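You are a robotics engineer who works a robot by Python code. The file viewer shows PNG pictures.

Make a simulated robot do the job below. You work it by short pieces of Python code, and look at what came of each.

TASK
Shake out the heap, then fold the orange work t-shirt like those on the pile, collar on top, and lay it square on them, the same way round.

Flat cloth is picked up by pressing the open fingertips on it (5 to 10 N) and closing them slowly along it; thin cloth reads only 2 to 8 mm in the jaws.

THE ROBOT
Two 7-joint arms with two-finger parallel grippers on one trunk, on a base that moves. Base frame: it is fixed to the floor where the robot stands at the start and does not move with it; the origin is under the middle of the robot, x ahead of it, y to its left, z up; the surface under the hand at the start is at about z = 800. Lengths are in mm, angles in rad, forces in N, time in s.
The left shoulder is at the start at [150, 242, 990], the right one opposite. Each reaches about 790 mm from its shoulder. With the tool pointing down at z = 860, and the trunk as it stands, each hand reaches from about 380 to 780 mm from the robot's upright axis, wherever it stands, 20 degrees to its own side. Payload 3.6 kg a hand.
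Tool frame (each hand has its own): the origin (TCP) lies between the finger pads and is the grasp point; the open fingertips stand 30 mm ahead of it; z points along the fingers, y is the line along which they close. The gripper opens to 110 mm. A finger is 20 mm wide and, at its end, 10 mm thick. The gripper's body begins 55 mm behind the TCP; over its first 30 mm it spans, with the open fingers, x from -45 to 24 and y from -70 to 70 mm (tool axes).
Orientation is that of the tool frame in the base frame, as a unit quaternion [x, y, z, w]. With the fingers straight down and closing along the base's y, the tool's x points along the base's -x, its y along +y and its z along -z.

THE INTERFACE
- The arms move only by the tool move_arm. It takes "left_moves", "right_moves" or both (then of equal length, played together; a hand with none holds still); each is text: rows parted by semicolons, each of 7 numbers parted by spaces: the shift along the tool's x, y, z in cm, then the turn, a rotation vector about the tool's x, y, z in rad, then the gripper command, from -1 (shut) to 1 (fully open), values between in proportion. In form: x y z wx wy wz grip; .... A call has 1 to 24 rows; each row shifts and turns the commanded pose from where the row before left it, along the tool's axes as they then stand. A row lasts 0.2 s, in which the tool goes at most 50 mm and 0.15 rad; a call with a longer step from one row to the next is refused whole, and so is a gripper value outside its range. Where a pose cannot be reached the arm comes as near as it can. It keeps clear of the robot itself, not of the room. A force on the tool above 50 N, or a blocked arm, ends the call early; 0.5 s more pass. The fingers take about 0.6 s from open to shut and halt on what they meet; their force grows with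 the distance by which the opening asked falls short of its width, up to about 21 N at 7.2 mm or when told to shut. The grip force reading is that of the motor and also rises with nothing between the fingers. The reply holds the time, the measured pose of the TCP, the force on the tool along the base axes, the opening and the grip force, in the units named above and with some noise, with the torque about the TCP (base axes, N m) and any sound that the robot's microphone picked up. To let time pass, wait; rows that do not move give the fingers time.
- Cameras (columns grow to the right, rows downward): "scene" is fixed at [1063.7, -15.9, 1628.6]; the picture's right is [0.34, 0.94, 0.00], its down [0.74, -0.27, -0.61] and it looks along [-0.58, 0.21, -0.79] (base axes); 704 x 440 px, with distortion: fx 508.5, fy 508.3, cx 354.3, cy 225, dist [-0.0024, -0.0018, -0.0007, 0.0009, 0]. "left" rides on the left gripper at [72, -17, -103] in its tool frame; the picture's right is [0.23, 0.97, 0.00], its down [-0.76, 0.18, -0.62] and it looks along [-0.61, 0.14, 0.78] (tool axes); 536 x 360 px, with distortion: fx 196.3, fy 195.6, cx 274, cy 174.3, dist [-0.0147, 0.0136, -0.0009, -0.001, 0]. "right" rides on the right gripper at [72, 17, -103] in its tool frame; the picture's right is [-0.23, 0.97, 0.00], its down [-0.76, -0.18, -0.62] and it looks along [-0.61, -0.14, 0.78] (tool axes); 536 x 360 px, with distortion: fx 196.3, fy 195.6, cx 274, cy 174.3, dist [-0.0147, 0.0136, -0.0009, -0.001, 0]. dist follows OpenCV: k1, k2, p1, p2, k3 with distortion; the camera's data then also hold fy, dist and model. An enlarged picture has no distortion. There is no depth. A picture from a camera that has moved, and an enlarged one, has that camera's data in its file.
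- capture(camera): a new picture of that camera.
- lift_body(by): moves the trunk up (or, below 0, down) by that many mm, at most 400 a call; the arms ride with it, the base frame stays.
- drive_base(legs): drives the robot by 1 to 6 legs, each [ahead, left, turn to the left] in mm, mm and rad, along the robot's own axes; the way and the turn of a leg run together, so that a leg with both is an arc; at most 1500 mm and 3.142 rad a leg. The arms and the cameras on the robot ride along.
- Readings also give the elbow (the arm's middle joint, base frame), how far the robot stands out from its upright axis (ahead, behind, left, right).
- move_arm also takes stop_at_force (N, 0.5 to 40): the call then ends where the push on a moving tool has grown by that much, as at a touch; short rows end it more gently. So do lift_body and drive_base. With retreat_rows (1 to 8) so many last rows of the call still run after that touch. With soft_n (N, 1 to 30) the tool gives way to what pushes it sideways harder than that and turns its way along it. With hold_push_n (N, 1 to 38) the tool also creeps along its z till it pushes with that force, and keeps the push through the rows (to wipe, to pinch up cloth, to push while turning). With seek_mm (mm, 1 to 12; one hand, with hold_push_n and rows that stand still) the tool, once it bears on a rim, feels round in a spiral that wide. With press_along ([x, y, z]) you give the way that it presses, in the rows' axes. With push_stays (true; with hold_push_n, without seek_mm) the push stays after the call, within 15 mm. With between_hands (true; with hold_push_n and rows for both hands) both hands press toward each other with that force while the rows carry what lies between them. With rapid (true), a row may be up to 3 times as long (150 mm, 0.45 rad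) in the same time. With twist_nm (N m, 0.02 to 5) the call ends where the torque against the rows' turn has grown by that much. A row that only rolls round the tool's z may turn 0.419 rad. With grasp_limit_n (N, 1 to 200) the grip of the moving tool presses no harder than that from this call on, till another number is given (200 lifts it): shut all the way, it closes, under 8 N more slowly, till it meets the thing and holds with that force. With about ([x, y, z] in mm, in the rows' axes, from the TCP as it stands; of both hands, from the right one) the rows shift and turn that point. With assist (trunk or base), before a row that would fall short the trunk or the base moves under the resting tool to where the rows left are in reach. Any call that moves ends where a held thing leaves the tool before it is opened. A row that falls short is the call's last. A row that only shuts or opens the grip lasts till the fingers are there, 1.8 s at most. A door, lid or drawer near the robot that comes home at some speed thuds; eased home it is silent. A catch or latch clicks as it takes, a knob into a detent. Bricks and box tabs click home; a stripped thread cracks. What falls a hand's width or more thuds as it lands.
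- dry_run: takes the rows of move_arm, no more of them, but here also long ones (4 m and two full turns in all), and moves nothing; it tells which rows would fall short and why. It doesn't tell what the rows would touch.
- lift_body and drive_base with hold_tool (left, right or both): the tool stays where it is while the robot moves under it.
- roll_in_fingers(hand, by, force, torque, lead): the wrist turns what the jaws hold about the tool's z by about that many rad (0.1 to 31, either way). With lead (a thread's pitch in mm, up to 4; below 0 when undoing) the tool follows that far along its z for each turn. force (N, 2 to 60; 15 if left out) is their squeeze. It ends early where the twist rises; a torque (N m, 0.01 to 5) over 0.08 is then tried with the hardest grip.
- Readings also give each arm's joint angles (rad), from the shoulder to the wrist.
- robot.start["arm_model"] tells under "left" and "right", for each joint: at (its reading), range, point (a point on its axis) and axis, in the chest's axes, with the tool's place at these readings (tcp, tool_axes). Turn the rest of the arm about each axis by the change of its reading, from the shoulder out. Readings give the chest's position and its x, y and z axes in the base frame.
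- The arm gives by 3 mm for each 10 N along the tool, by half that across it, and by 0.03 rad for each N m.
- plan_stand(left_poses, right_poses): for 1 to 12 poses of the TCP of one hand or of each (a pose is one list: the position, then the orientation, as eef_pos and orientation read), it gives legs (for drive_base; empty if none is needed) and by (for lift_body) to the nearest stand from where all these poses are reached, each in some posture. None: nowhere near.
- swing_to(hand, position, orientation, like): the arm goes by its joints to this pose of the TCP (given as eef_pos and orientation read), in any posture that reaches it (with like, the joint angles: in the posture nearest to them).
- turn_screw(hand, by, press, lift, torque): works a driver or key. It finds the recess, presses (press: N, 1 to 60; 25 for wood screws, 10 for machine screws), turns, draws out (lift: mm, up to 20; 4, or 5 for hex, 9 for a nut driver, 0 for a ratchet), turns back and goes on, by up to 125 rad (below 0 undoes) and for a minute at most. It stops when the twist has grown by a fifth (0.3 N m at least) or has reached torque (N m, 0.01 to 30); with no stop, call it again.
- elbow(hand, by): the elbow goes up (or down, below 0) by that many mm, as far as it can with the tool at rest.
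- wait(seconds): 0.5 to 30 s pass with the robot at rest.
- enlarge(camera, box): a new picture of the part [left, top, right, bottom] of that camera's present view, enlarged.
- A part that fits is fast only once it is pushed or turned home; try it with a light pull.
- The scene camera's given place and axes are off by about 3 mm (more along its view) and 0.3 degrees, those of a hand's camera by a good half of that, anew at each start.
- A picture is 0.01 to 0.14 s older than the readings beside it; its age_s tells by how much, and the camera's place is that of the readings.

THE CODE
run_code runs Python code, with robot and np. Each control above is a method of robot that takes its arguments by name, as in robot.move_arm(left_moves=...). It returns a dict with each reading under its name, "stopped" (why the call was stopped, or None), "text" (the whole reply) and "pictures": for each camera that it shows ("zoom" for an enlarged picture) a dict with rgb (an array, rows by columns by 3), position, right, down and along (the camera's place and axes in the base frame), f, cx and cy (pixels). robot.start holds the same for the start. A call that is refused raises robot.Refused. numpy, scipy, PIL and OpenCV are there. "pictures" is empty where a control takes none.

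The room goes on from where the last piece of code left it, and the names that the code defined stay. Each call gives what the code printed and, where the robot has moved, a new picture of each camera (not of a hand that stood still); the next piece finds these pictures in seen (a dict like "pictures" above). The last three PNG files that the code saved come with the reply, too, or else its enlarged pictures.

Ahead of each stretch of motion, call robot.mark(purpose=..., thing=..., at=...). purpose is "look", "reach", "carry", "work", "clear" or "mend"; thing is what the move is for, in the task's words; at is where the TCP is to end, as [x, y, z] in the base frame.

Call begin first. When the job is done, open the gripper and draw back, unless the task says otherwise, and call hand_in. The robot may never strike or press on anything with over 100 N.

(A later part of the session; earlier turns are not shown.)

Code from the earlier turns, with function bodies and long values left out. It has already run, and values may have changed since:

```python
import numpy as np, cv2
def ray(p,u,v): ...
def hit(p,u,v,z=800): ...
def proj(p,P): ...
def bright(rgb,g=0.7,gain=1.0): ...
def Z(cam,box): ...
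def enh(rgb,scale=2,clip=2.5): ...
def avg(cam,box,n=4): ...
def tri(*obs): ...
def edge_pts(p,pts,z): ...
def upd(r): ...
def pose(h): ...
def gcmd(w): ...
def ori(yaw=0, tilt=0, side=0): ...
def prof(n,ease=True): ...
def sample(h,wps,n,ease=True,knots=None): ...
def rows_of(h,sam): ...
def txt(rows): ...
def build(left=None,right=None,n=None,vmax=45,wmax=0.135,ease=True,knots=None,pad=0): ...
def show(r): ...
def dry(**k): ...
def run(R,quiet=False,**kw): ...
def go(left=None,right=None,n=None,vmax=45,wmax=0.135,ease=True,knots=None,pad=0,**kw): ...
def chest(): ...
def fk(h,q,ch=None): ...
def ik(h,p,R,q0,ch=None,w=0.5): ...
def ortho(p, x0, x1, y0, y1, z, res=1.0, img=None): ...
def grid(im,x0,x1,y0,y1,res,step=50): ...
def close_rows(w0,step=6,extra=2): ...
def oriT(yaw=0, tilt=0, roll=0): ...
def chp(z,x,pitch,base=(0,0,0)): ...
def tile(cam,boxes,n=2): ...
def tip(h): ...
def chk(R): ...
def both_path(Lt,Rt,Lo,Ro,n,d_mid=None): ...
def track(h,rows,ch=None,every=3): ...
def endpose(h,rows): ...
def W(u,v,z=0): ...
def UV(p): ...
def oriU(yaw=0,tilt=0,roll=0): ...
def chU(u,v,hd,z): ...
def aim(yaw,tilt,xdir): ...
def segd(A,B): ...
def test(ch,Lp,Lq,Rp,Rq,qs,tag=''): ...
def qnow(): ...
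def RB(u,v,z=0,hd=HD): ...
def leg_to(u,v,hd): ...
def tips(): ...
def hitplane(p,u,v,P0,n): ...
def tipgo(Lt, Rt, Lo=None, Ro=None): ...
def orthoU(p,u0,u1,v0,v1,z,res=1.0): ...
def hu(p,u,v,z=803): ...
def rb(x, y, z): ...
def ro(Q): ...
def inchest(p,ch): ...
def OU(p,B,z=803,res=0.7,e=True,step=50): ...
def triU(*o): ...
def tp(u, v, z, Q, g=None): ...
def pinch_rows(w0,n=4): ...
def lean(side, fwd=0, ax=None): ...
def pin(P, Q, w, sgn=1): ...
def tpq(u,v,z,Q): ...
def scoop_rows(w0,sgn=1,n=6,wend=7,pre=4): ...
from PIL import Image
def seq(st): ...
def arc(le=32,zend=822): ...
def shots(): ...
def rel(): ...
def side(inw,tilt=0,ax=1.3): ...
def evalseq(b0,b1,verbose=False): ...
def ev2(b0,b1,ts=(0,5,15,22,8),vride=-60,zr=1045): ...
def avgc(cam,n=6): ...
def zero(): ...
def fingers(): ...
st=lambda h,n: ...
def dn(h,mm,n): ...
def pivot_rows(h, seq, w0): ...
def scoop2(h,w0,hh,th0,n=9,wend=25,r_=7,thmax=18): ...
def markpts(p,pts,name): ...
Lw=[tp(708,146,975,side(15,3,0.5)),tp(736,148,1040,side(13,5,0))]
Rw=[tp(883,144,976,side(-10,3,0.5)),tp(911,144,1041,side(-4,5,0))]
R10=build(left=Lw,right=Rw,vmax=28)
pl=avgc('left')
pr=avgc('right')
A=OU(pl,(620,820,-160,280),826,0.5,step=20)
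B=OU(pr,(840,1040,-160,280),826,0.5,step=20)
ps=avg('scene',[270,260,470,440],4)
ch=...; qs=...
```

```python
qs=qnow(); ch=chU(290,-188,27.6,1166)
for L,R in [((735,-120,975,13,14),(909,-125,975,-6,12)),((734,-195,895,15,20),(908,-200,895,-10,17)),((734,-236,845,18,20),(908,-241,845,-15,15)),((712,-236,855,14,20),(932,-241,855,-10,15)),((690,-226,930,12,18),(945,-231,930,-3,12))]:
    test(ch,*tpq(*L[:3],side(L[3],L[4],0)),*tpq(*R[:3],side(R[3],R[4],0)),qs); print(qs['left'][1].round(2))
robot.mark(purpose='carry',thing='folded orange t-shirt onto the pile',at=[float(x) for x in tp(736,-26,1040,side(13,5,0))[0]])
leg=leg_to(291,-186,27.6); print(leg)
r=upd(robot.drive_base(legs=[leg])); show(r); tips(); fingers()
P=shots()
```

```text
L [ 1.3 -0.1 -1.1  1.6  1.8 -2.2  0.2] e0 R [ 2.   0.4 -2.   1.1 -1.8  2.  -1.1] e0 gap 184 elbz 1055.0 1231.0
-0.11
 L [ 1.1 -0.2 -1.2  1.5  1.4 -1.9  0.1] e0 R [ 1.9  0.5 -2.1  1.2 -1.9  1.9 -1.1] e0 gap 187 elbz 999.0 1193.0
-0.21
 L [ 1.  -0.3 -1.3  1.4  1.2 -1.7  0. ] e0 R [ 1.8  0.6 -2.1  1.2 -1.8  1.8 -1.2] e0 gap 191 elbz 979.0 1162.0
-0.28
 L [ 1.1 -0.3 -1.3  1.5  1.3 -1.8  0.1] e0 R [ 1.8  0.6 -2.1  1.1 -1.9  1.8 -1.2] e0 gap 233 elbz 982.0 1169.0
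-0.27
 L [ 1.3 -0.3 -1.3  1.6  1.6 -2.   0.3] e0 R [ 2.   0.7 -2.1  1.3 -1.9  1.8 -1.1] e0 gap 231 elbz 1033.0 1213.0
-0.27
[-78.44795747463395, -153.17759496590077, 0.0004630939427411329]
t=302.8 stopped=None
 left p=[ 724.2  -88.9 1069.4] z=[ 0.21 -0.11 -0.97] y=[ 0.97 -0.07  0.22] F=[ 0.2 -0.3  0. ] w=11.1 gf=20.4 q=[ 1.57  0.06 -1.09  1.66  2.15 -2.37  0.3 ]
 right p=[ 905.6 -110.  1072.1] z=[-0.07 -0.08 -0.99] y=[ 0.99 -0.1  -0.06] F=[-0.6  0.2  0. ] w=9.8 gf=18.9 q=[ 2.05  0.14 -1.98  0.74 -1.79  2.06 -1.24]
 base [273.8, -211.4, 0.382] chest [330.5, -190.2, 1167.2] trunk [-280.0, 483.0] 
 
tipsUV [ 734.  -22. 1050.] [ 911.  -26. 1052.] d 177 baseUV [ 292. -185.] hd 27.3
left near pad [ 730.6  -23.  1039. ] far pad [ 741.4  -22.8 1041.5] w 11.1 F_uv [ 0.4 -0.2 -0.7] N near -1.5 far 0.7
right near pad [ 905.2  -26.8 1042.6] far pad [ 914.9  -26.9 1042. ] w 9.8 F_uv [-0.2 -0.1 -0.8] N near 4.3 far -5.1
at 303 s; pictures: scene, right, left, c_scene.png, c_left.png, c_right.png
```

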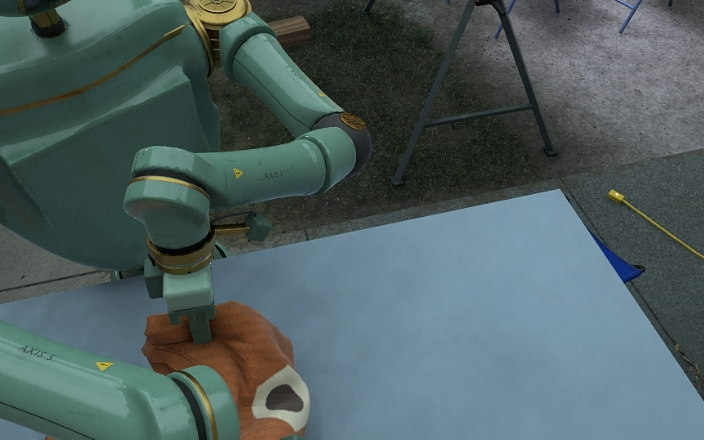

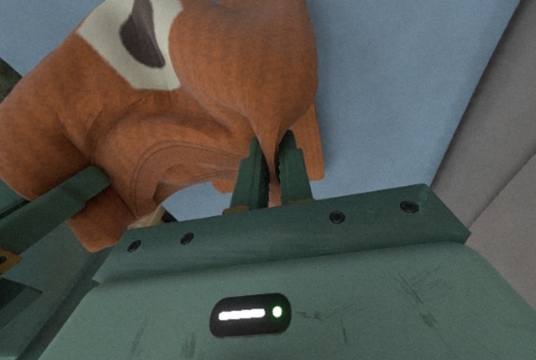

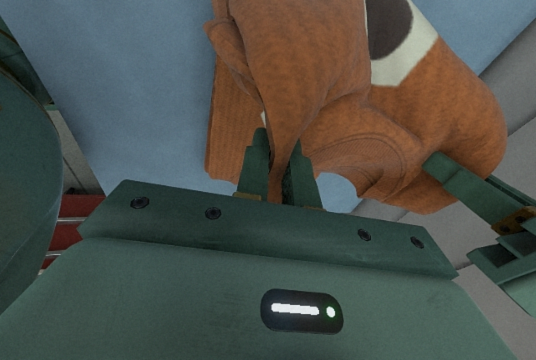

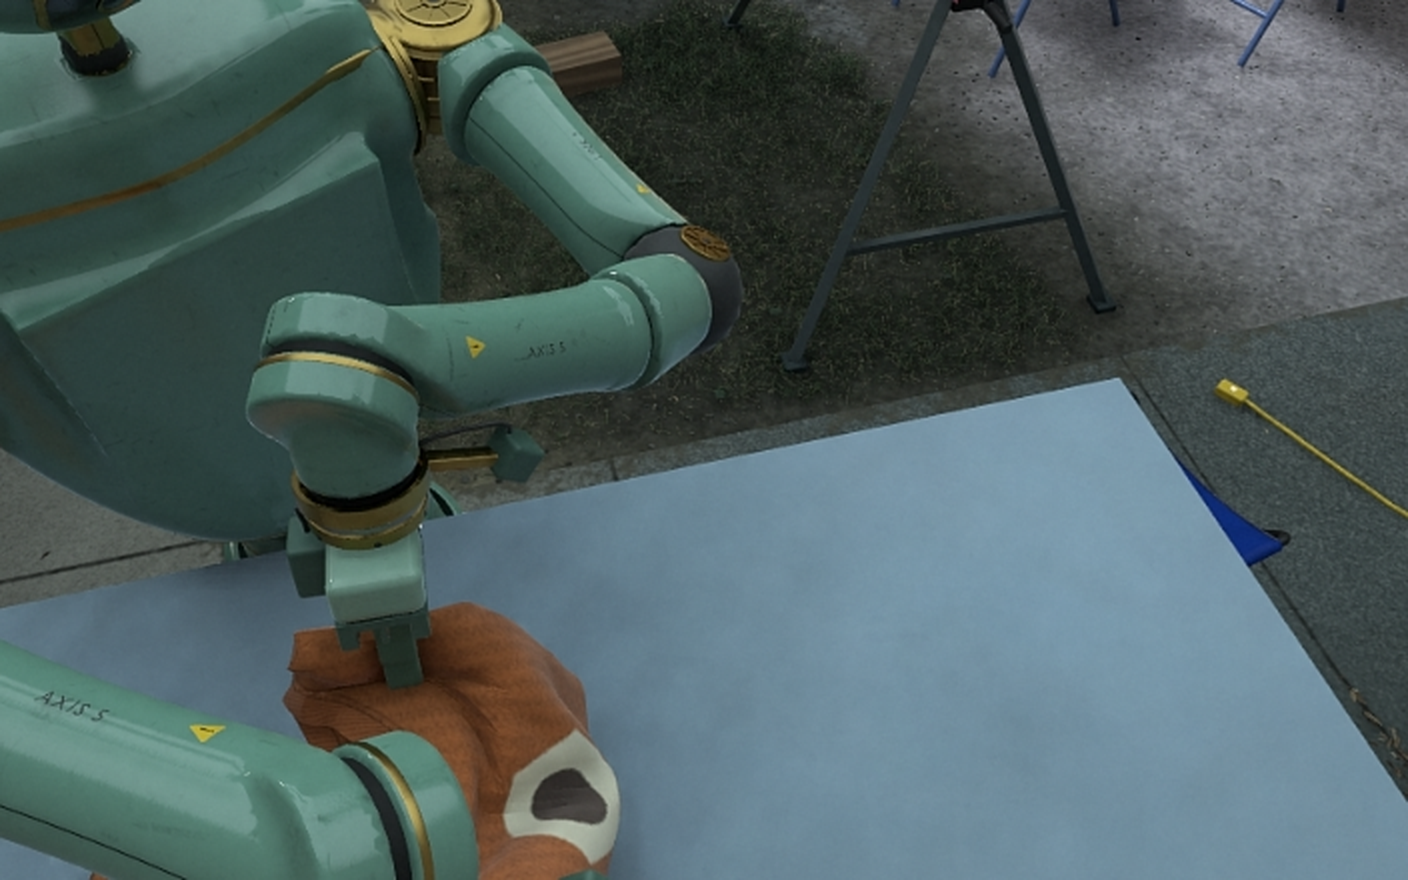

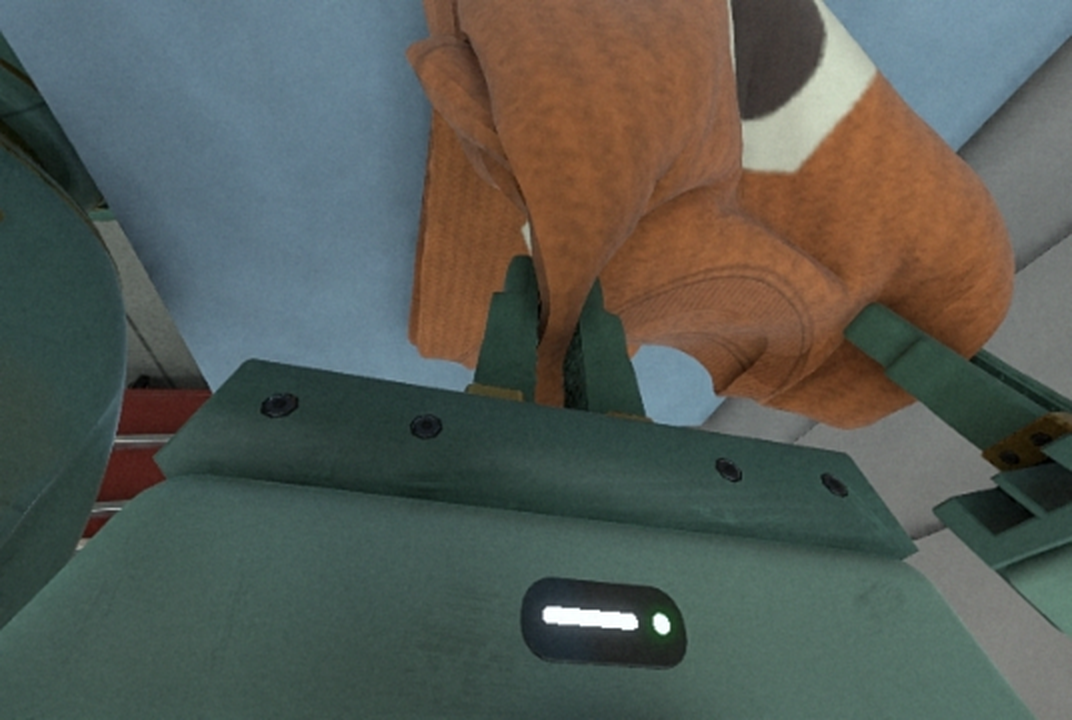

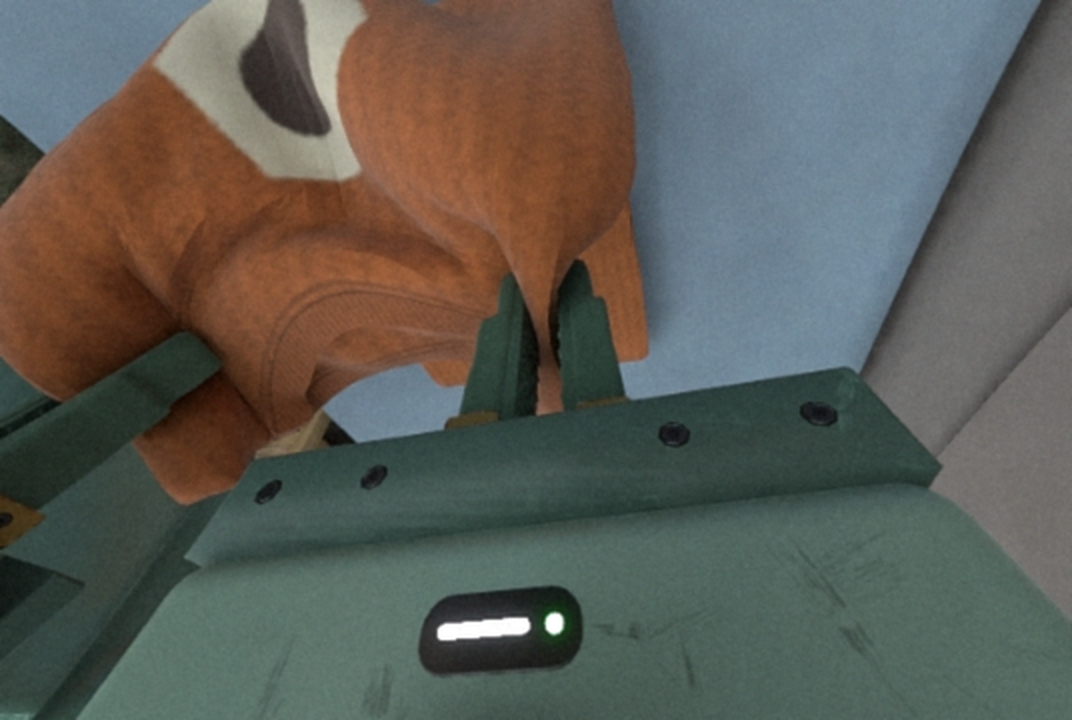

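```python
pl=avgc('left'); pr=avgc('right')
A=OU(pl,(620,820,-380,80),824,0.5,step=20); B=OU(pr,(840,1040,-380,80),824,0.5,step=20)
Image.fromarray(np.vstack([B,A])).save('/tmp/a.png')
ps=avg('scene',[200,290,350,440],4); Image.fromarray(enh(ps['rgb'],1.5,2)).save('/tmp/c.png')
s=robot.capture(camera='scene')['pictures']['scene']
for z in (820,860,900,940,980): print(z,hu(s,293,345,z),hu(s,310,400,z))
```

```text
820 [676.  75. 820.] [775.  85. 820.]
860 [695.  76. 860.] [789.  85. 860.]
900 [714.  76. 900.] [803.  85. 900.]
940 [733.  77. 940.] [818.  85. 940.]
980 [752.  77. 980.] [832.  85. 980.]
at 303 s; pictures: a.png, c.png
```

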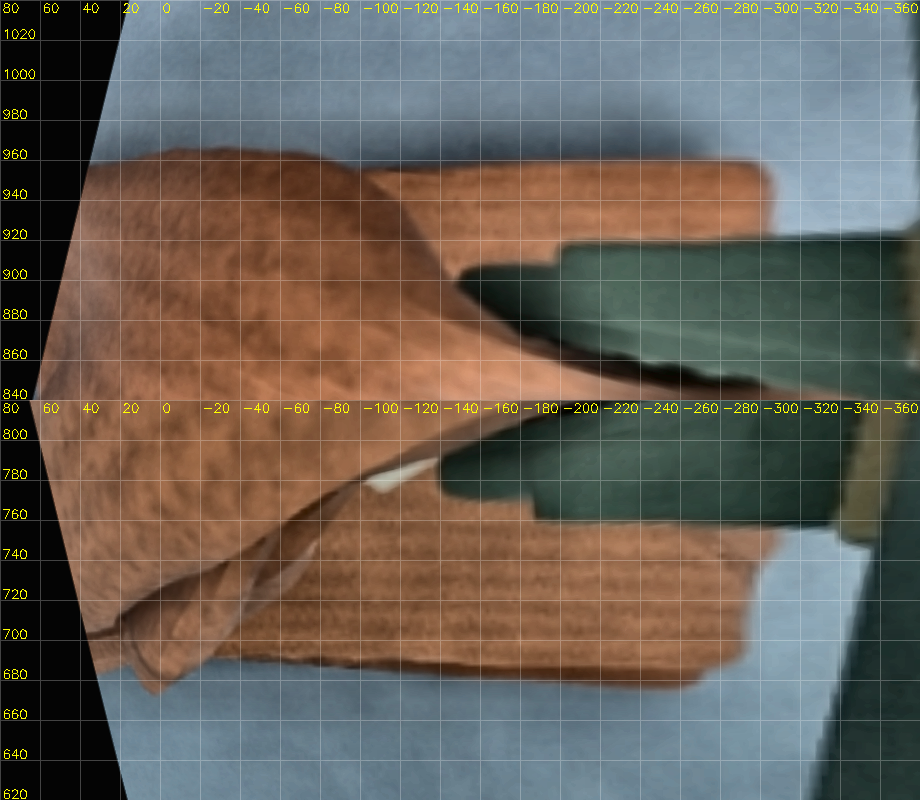

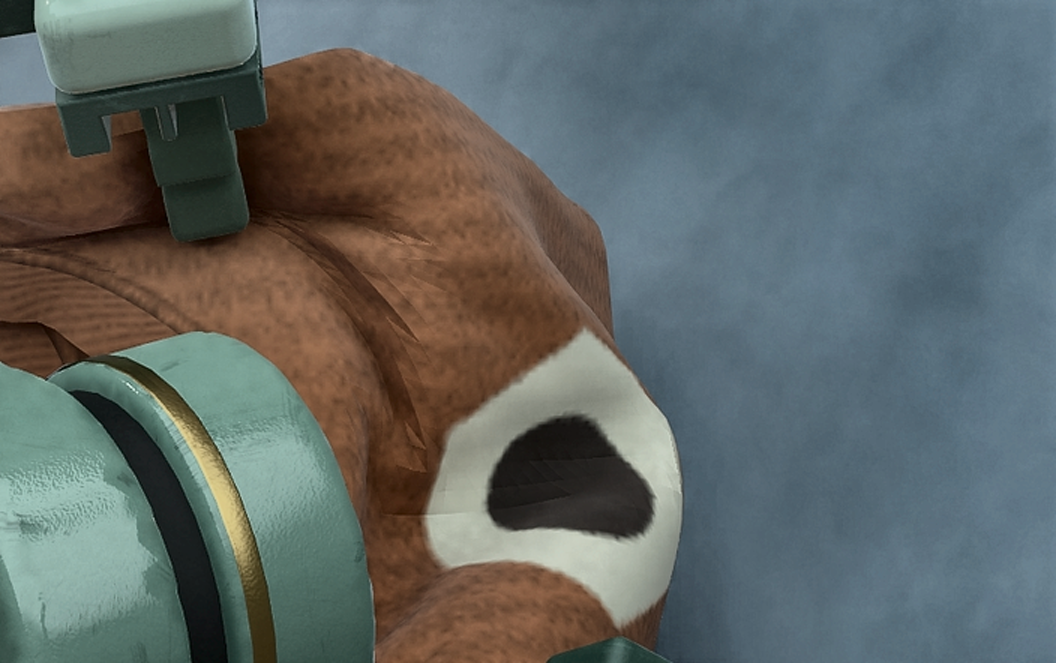

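```python
Lw=[tp(736,-70,1036,side(13,8,0)),tp(735,-127,986,side(14,13,0)),tp(735,-183,920,side(16,18,0)),tp(735,-212,880,side(17,19,0))]
Rw=[tp(910,-75,1037,side(-5,7,0)),tp(909,-133,987,side(-8,12,0)),tp(909,-189,921,side(-12,16,0)),tp(909,-218,881,side(-14,17,0))]
R11=build(left=Lw,right=Rw,vmax=22)
if chk(R11):
    robot.mark(purpose='carry',thing='folded orange t-shirt onto the pile',at=[float(x) for x in Lw[-1][0]])
    r=run(R11); fingers()
    P=shots()
```

```text
rows 16 {'left': (np.float64(2.1), np.float64(0.024)), 'right': (np.float64(2.2), np.float64(0.027))}
every row is in reach
t=306.8 stopped=None
 left p=[ 703.7 -269.6  907.1] z=[ 0.26 -0.34 -0.9 ] y=[0.96 0.   0.27] F=[-0.3  0.1  0.2] w=11.1 gf=20.5 q=[ 1.04 -0.26 -1.21  1.52  1.32 -1.87  0.07]
 right p=[ 892.4 -294.5  909. ] z=[-0.26 -0.26 -0.93] y=[ 0.96 -0.16 -0.23] F=[-0.2  0.8  0.8] w=9.7 gf=18.5 q=[ 1.86  0.57 -2.11  1.16 -1.84  1.91 -1.17]
 base [273.8, -211.4, 0.382] chest [330.3, -190.0, 1167.7] trunk [-280.0, 483.0] 
 left joints allow a turn about the tool's z of: [3.142, -1.222] | right joints allow a turn about the tool's z of: [4.538, -1.745]
left near pad [ 729.3 -212.1  878.4] far pad [ 739.9 -211.   881.5] w 11.1 F_uv [-0.1  0.2 -0.5] N near -0.7 far 0.3
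right near pad [ 904.3 -217.3  882.2] far pad [ 913.7 -218.   880. ] w 9.7 F_uv [0.2 0.5 0. ] N near 0.4 far -0.2
at 308 s; pictures: scene, right, left, c_scene.png, c_left.png, c_right.png
```

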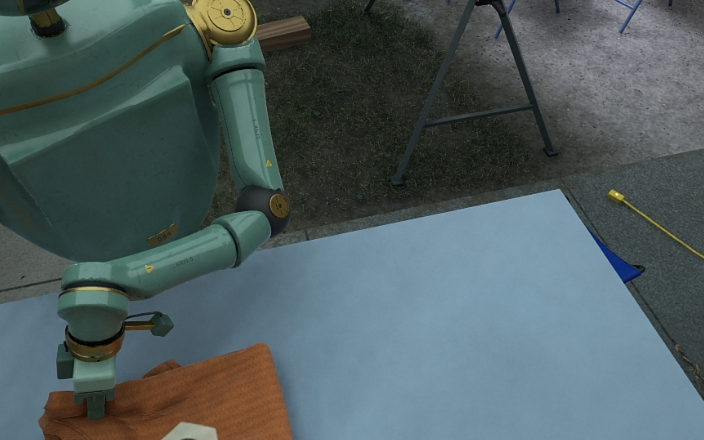

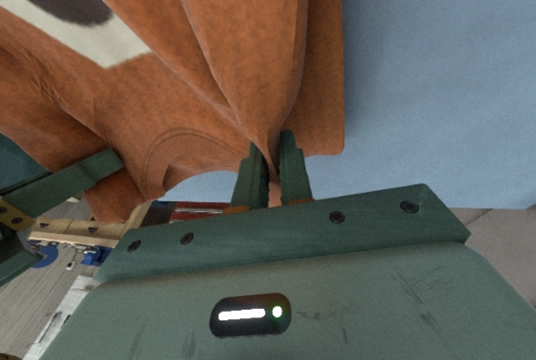

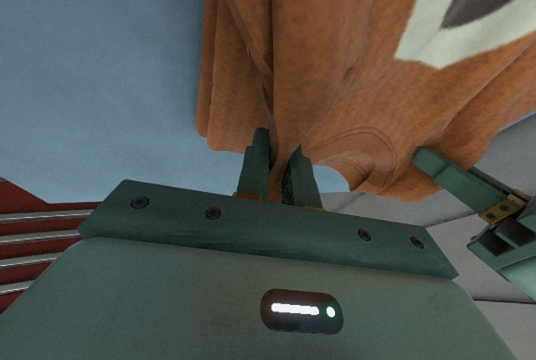

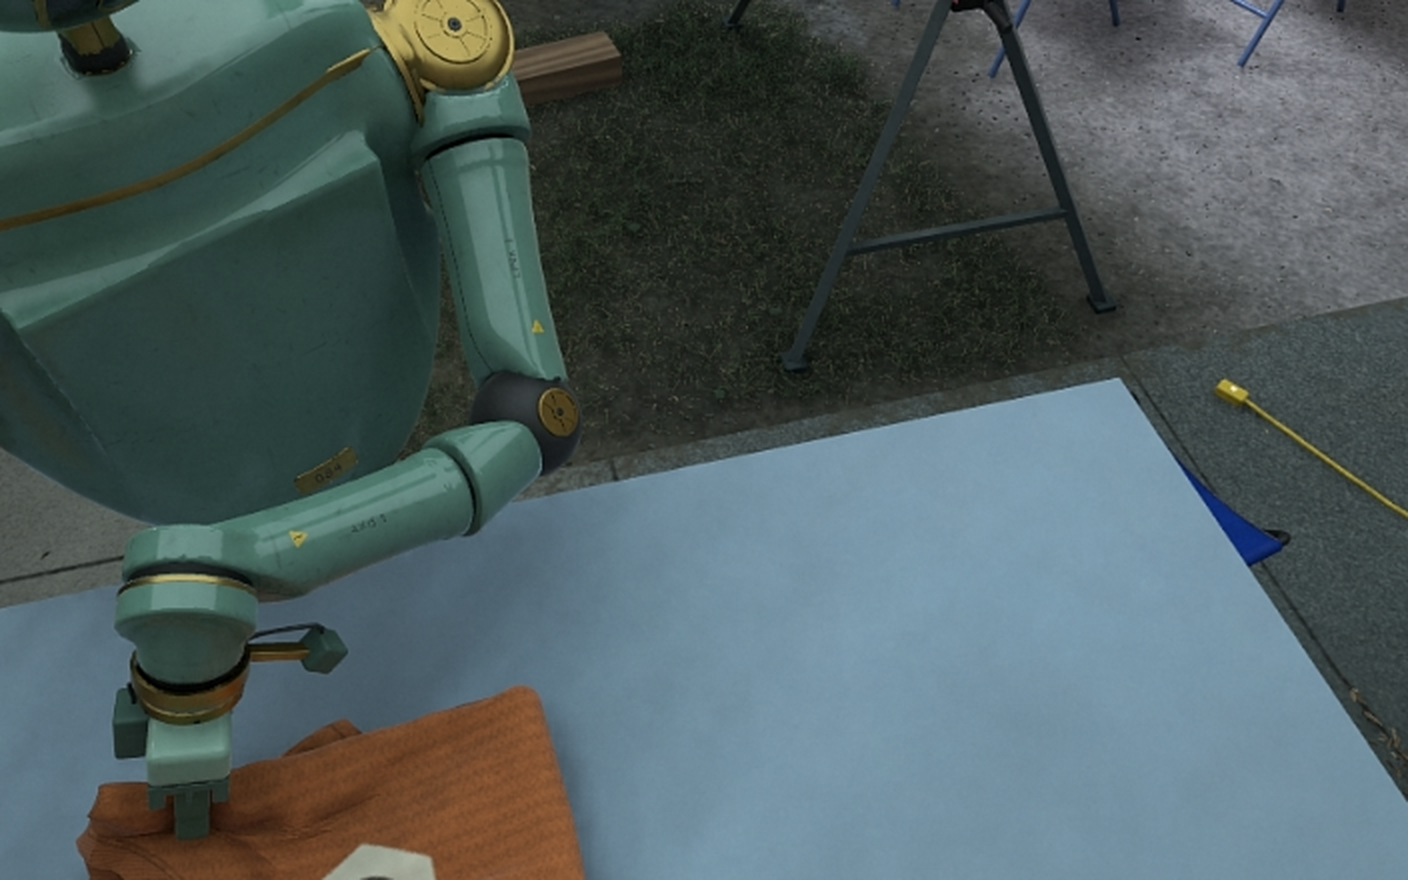

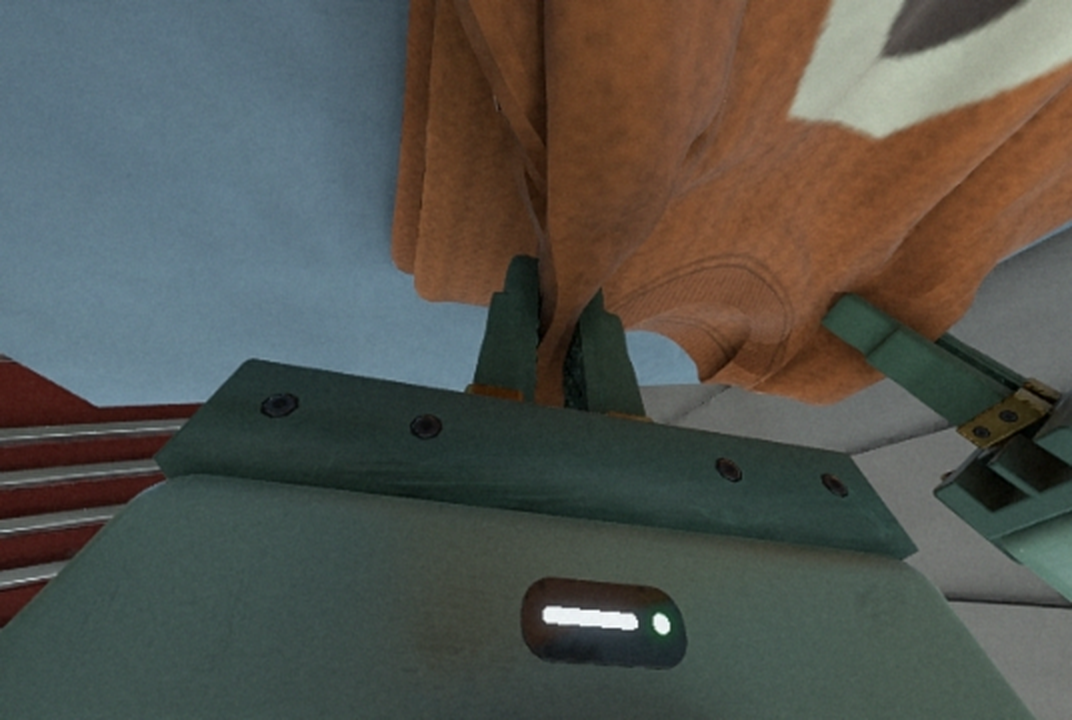

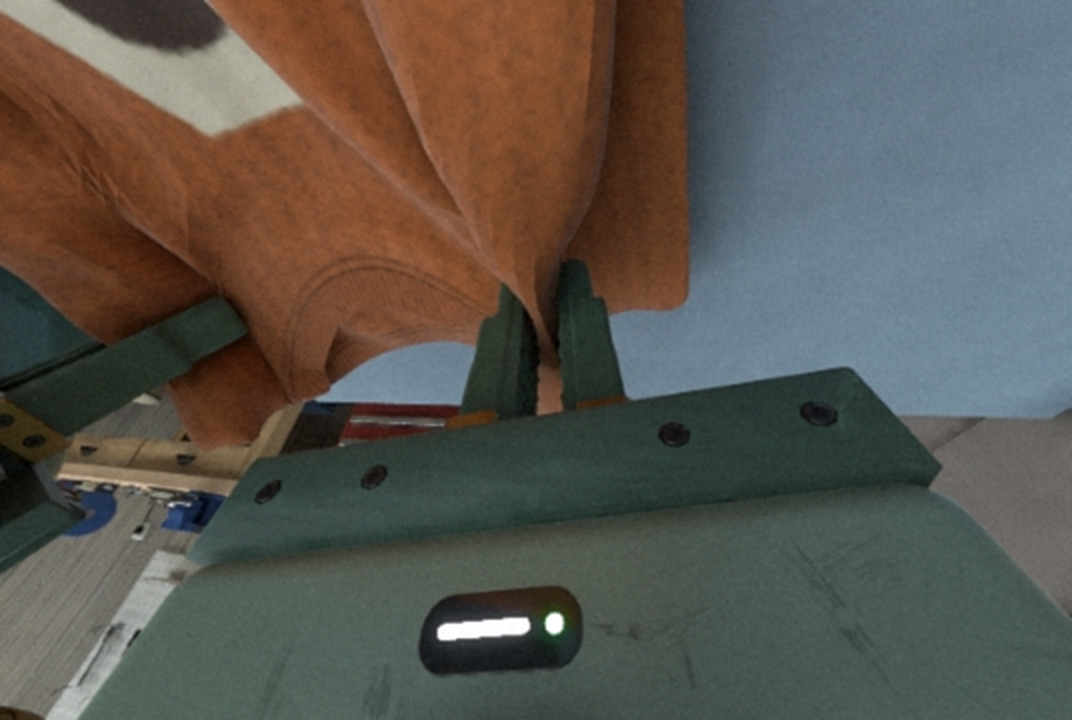

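```python
ps2=avg('scene',[30,310,330,440],5)
Image.fromarray(np.vstack([OU(ps2,(620,860,-340,100),838,0.45,step=20),OU(ps,(620,860,-340,100),838,0.45,step=20)[:1]])).save('/tmp/a.png')
pl=avgc('left'); pr=avgc('right')
A=OU(pl,(640,840,-380,-100),824,0.4,step=20); B=OU(pr,(820,1020,-380,-100),824,0.4,step=20)
Image.fromarray(np.vstack([B,A])).save('/tmp/b.png')
c=avg('scene',[120,325,310,440],5); Image.fromarray(enh(c['rgb'],1.5,2)).save('/tmp/c.png')
```

```text
at 308 s; pictures: a.png, b.png, c.png
```

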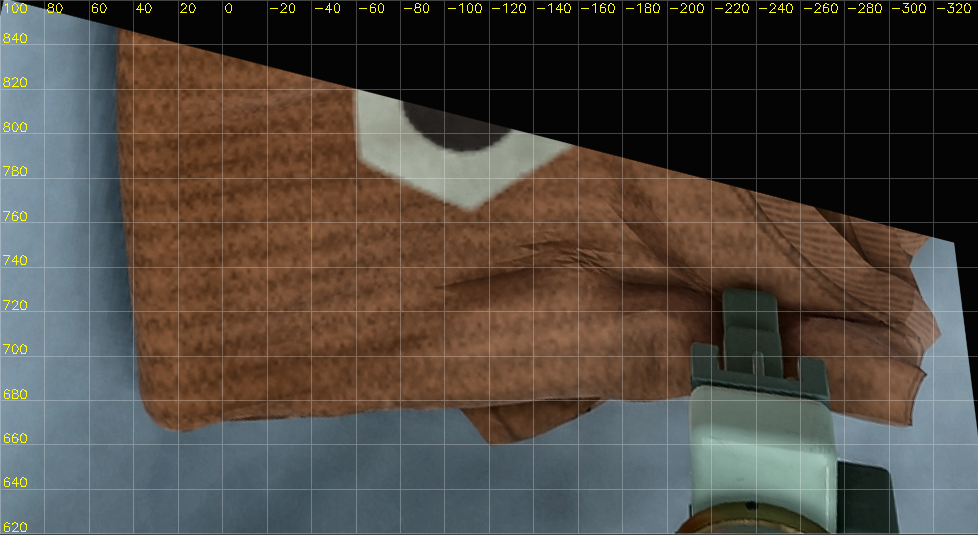

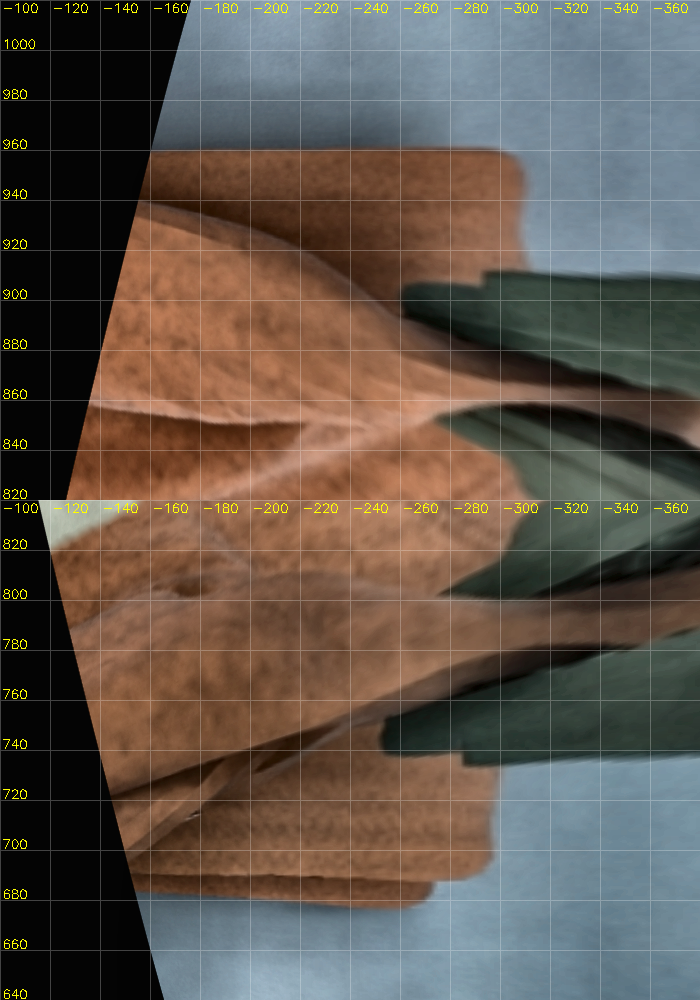

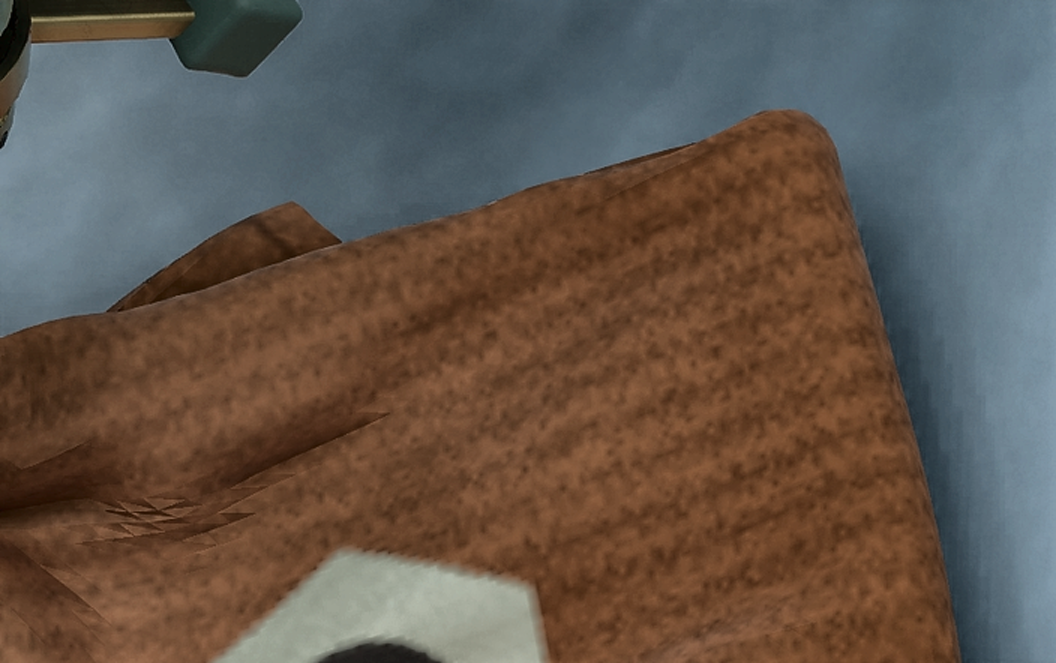

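```python
Lw=[tp(735,-230,858,side(17,17,0)),tp(734,-238,843,side(17,14,0))]
Rw=[tp(909,-240,859,side(-15,13,0)),tp(909,-250,844,side(-16,9,0))]
R12=build(left=Lw,right=Rw,vmax=11)
if chk(R12):
    robot.mark(purpose='carry',thing='folded orange t-shirt onto the pile',at=[float(x) for x in Lw[-1][0]])
    r=run(R12); fingers()
    ps2=avg('scene',[30,310,330,440],4)
    Image.fromarray(OU(ps2,(620,860,-340,100),838,0.45,step=20)).save('/tmp/a.png')
    pl=avgc('left',4); pr=avgc('right',4)
    Image.fromarray(enh(pl['rgb'],2,1.5)).save('/tmp/b.png'); Image.fromarray(enh(pr['rgb'],2,1.5)).save('/tmp/c.png')
```

```text
rows 8 {'left': (np.float64(0.8), np.float64(0.023)), 'right': (np.float64(1.0), np.float64(0.028))}
every row is in reach
t=310.0 stopped=None
 left p=[ 699.9 -296.1  874.7] z=[ 0.28 -0.25 -0.93] y=[ 0.96 -0.02  0.29] F=[0.6 3.2 9.7] w=11.2 gf=21.0 q=[ 1.02 -0.36 -1.31  1.38  1.21 -1.83  0.07]
 right p=[ 890.1 -328.4  877.3] z=[-0.29 -0.12 -0.95] y=[ 0.95 -0.13 -0.28] F=[ 1.7  4.3 10. ] w=9.8 gf=19.9 q=[ 1.78  0.72 -2.04  1.21 -1.78  1.77 -1.21]
 base [273.9, -211.3, 0.382] chest [329.0, -189.2, 1167.9] trunk [-280.0, 483.0] 
 left joints allow a turn about the tool's z of: [3.142, -0.349] | right joints allow a turn about the tool's z of: [4.538, -1.745]
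left near pad [ 728.3 -236.1  845.3] far pad [ 739.  -235.2  848.5] w 11.2 F_uv [0.5 3.4 9. ] N near 3.2 far 5.7
right near pad [ 904.  -247.3  850.2] far pad [ 913.4 -247.8  847.5] w 9.8 F_uv [1.7 4.2 9.2] N near 7.1 far 2.7
at 312 s; pictures: scene, right, left, a.png, b.png, c.png
```

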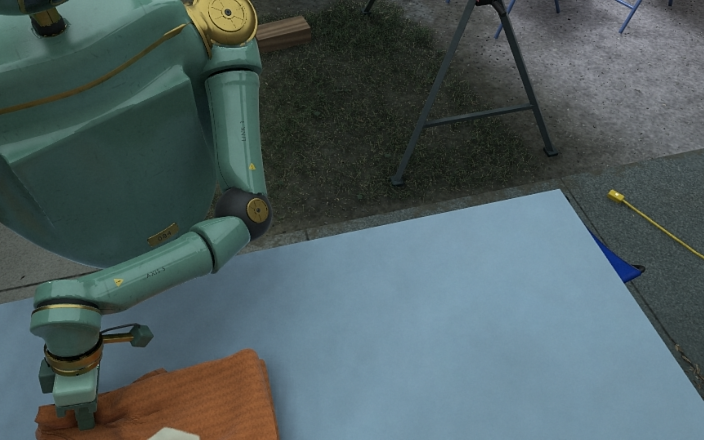

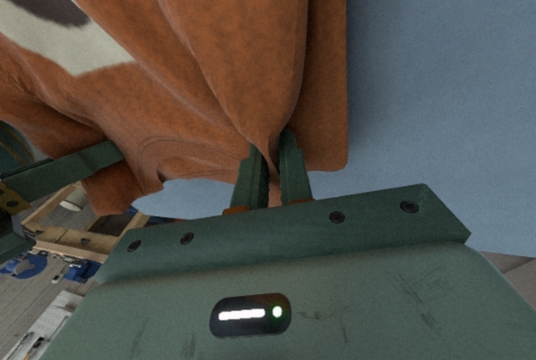

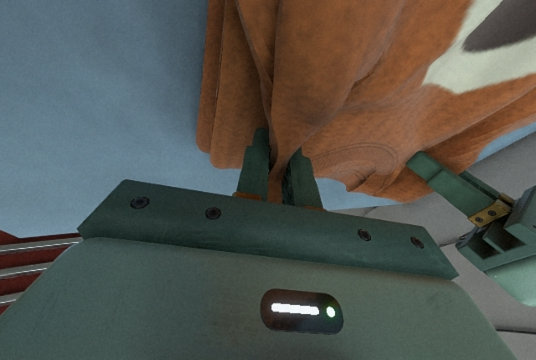

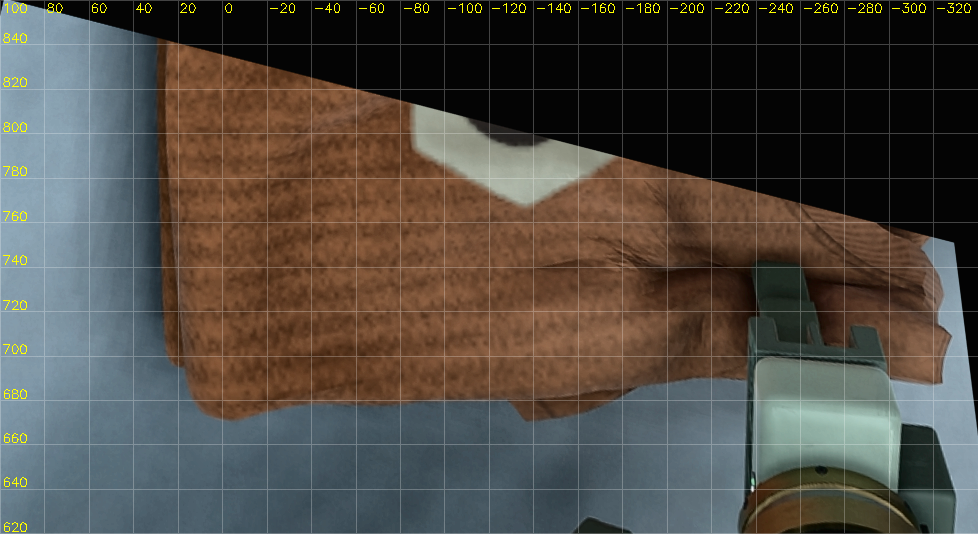

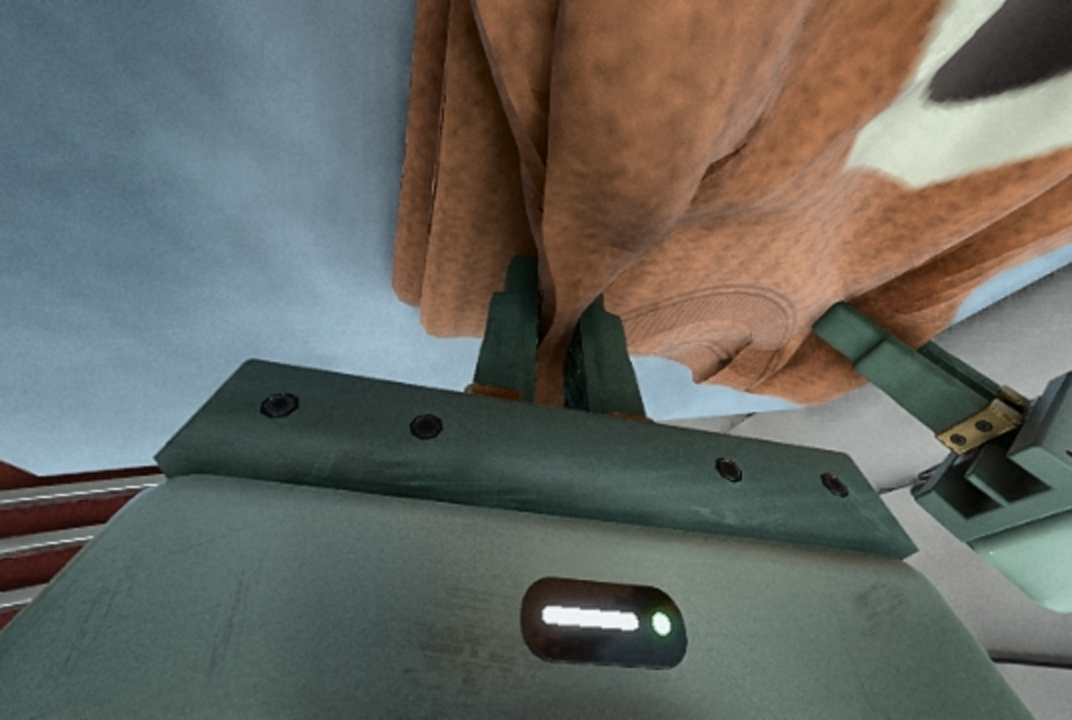

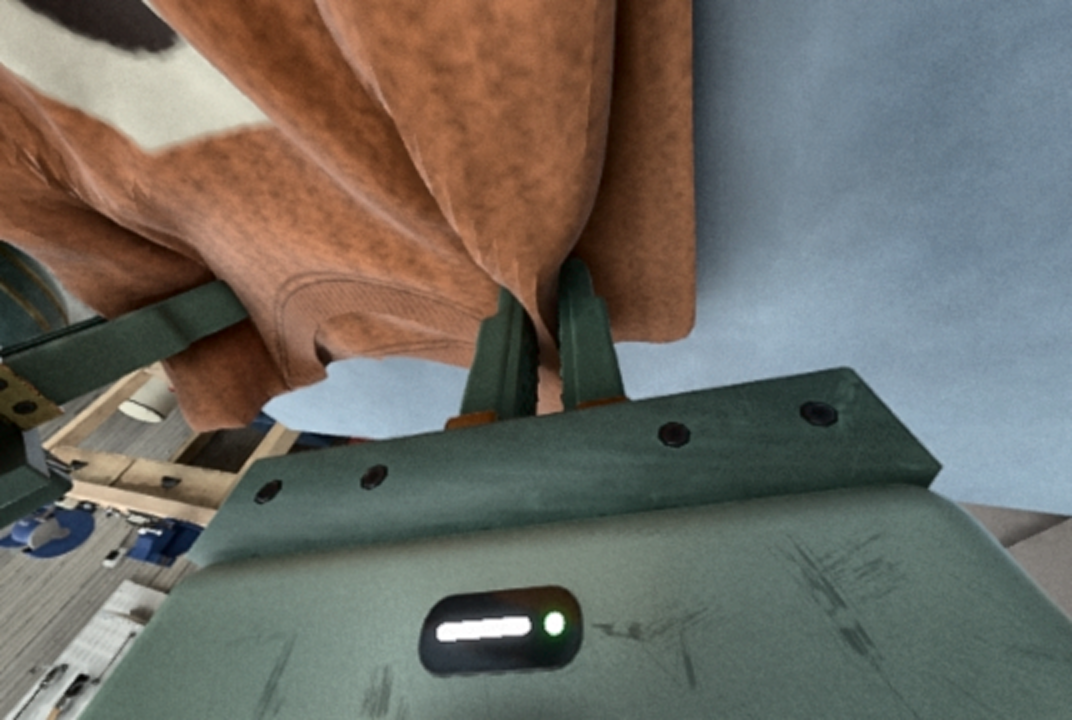

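```python
def relrows(h,w0):
    seq=[(0,w0,-1,-7),(-3,24,gcmd(24),-11),(-6,40,gcmd(40),-13),(-9,58,gcmd(58),-15),(-11,76,gcmd(76),-18),(-11,80,gcmd(80),-26),(-11,80,gcmd(80),-34)]
    return pivot_rows(h,seq,w0)
R13={'left':relrows('left',11.2),'right':relrows('right',9.8)}
if chk(R13):
    robot.mark(purpose='clear',thing='folded orange t-shirt on the pile',at=[float(x) for x in tp(692,-229,876,side(6,14,0))[0]])
    r=run(R13); fingers()
    P=shots()
```

```text
rows 7 {'left': (np.float64(0.9), np.float64(0.052)), 'right': (np.float64(0.9), np.float64(0.052))}
every row is in reach
t=318.2 stopped=None
 left p=[ 662.4 -287.   901.2] z=[ 0.09 -0.25 -0.97] y=[ 0.99 -0.07  0.11] F=[-0.4 -0.1  0.1] w=80.2 gf=0.0 q=[ 1.05 -0.36 -1.25  1.46  1.54 -2.11  0.23]
 right p=[ 929.1 -329.6  904.2] z=[-0.11 -0.15 -0.98] y=[ 0.99 -0.1  -0.09] F=[-0.2  0.2  0.7] w=79.8 gf=0.1 q=[ 1.86  0.72 -2.05  1.22 -1.88  1.7  -1.16]
 base [273.8, -211.4, 0.382] chest [330.4, -189.9, 1167.0] trunk [-280.0, 483.0] 
 left joints allow a turn about the tool's z of: [3.142, -2.618] | right joints allow a turn about the tool's z of: [4.538, -1.745]
left near pad [ 649.9 -231.6  868. ] far pad [ 729.6 -229.3  876.5] w 80.2 F_uv [-0.2 -0.  -0.6] N near -0.7 far 0.2
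right near pad [ 913.4 -245.   878.5] far pad [ 992.9 -245.9  871. ] w 79.8 F_uv [ 0.2 -0.1 -0.1] N near 0.4 far -0.5
at 320 s; pictures: scene, right, left, c_scene.png, c_left.png, c_right.png
```

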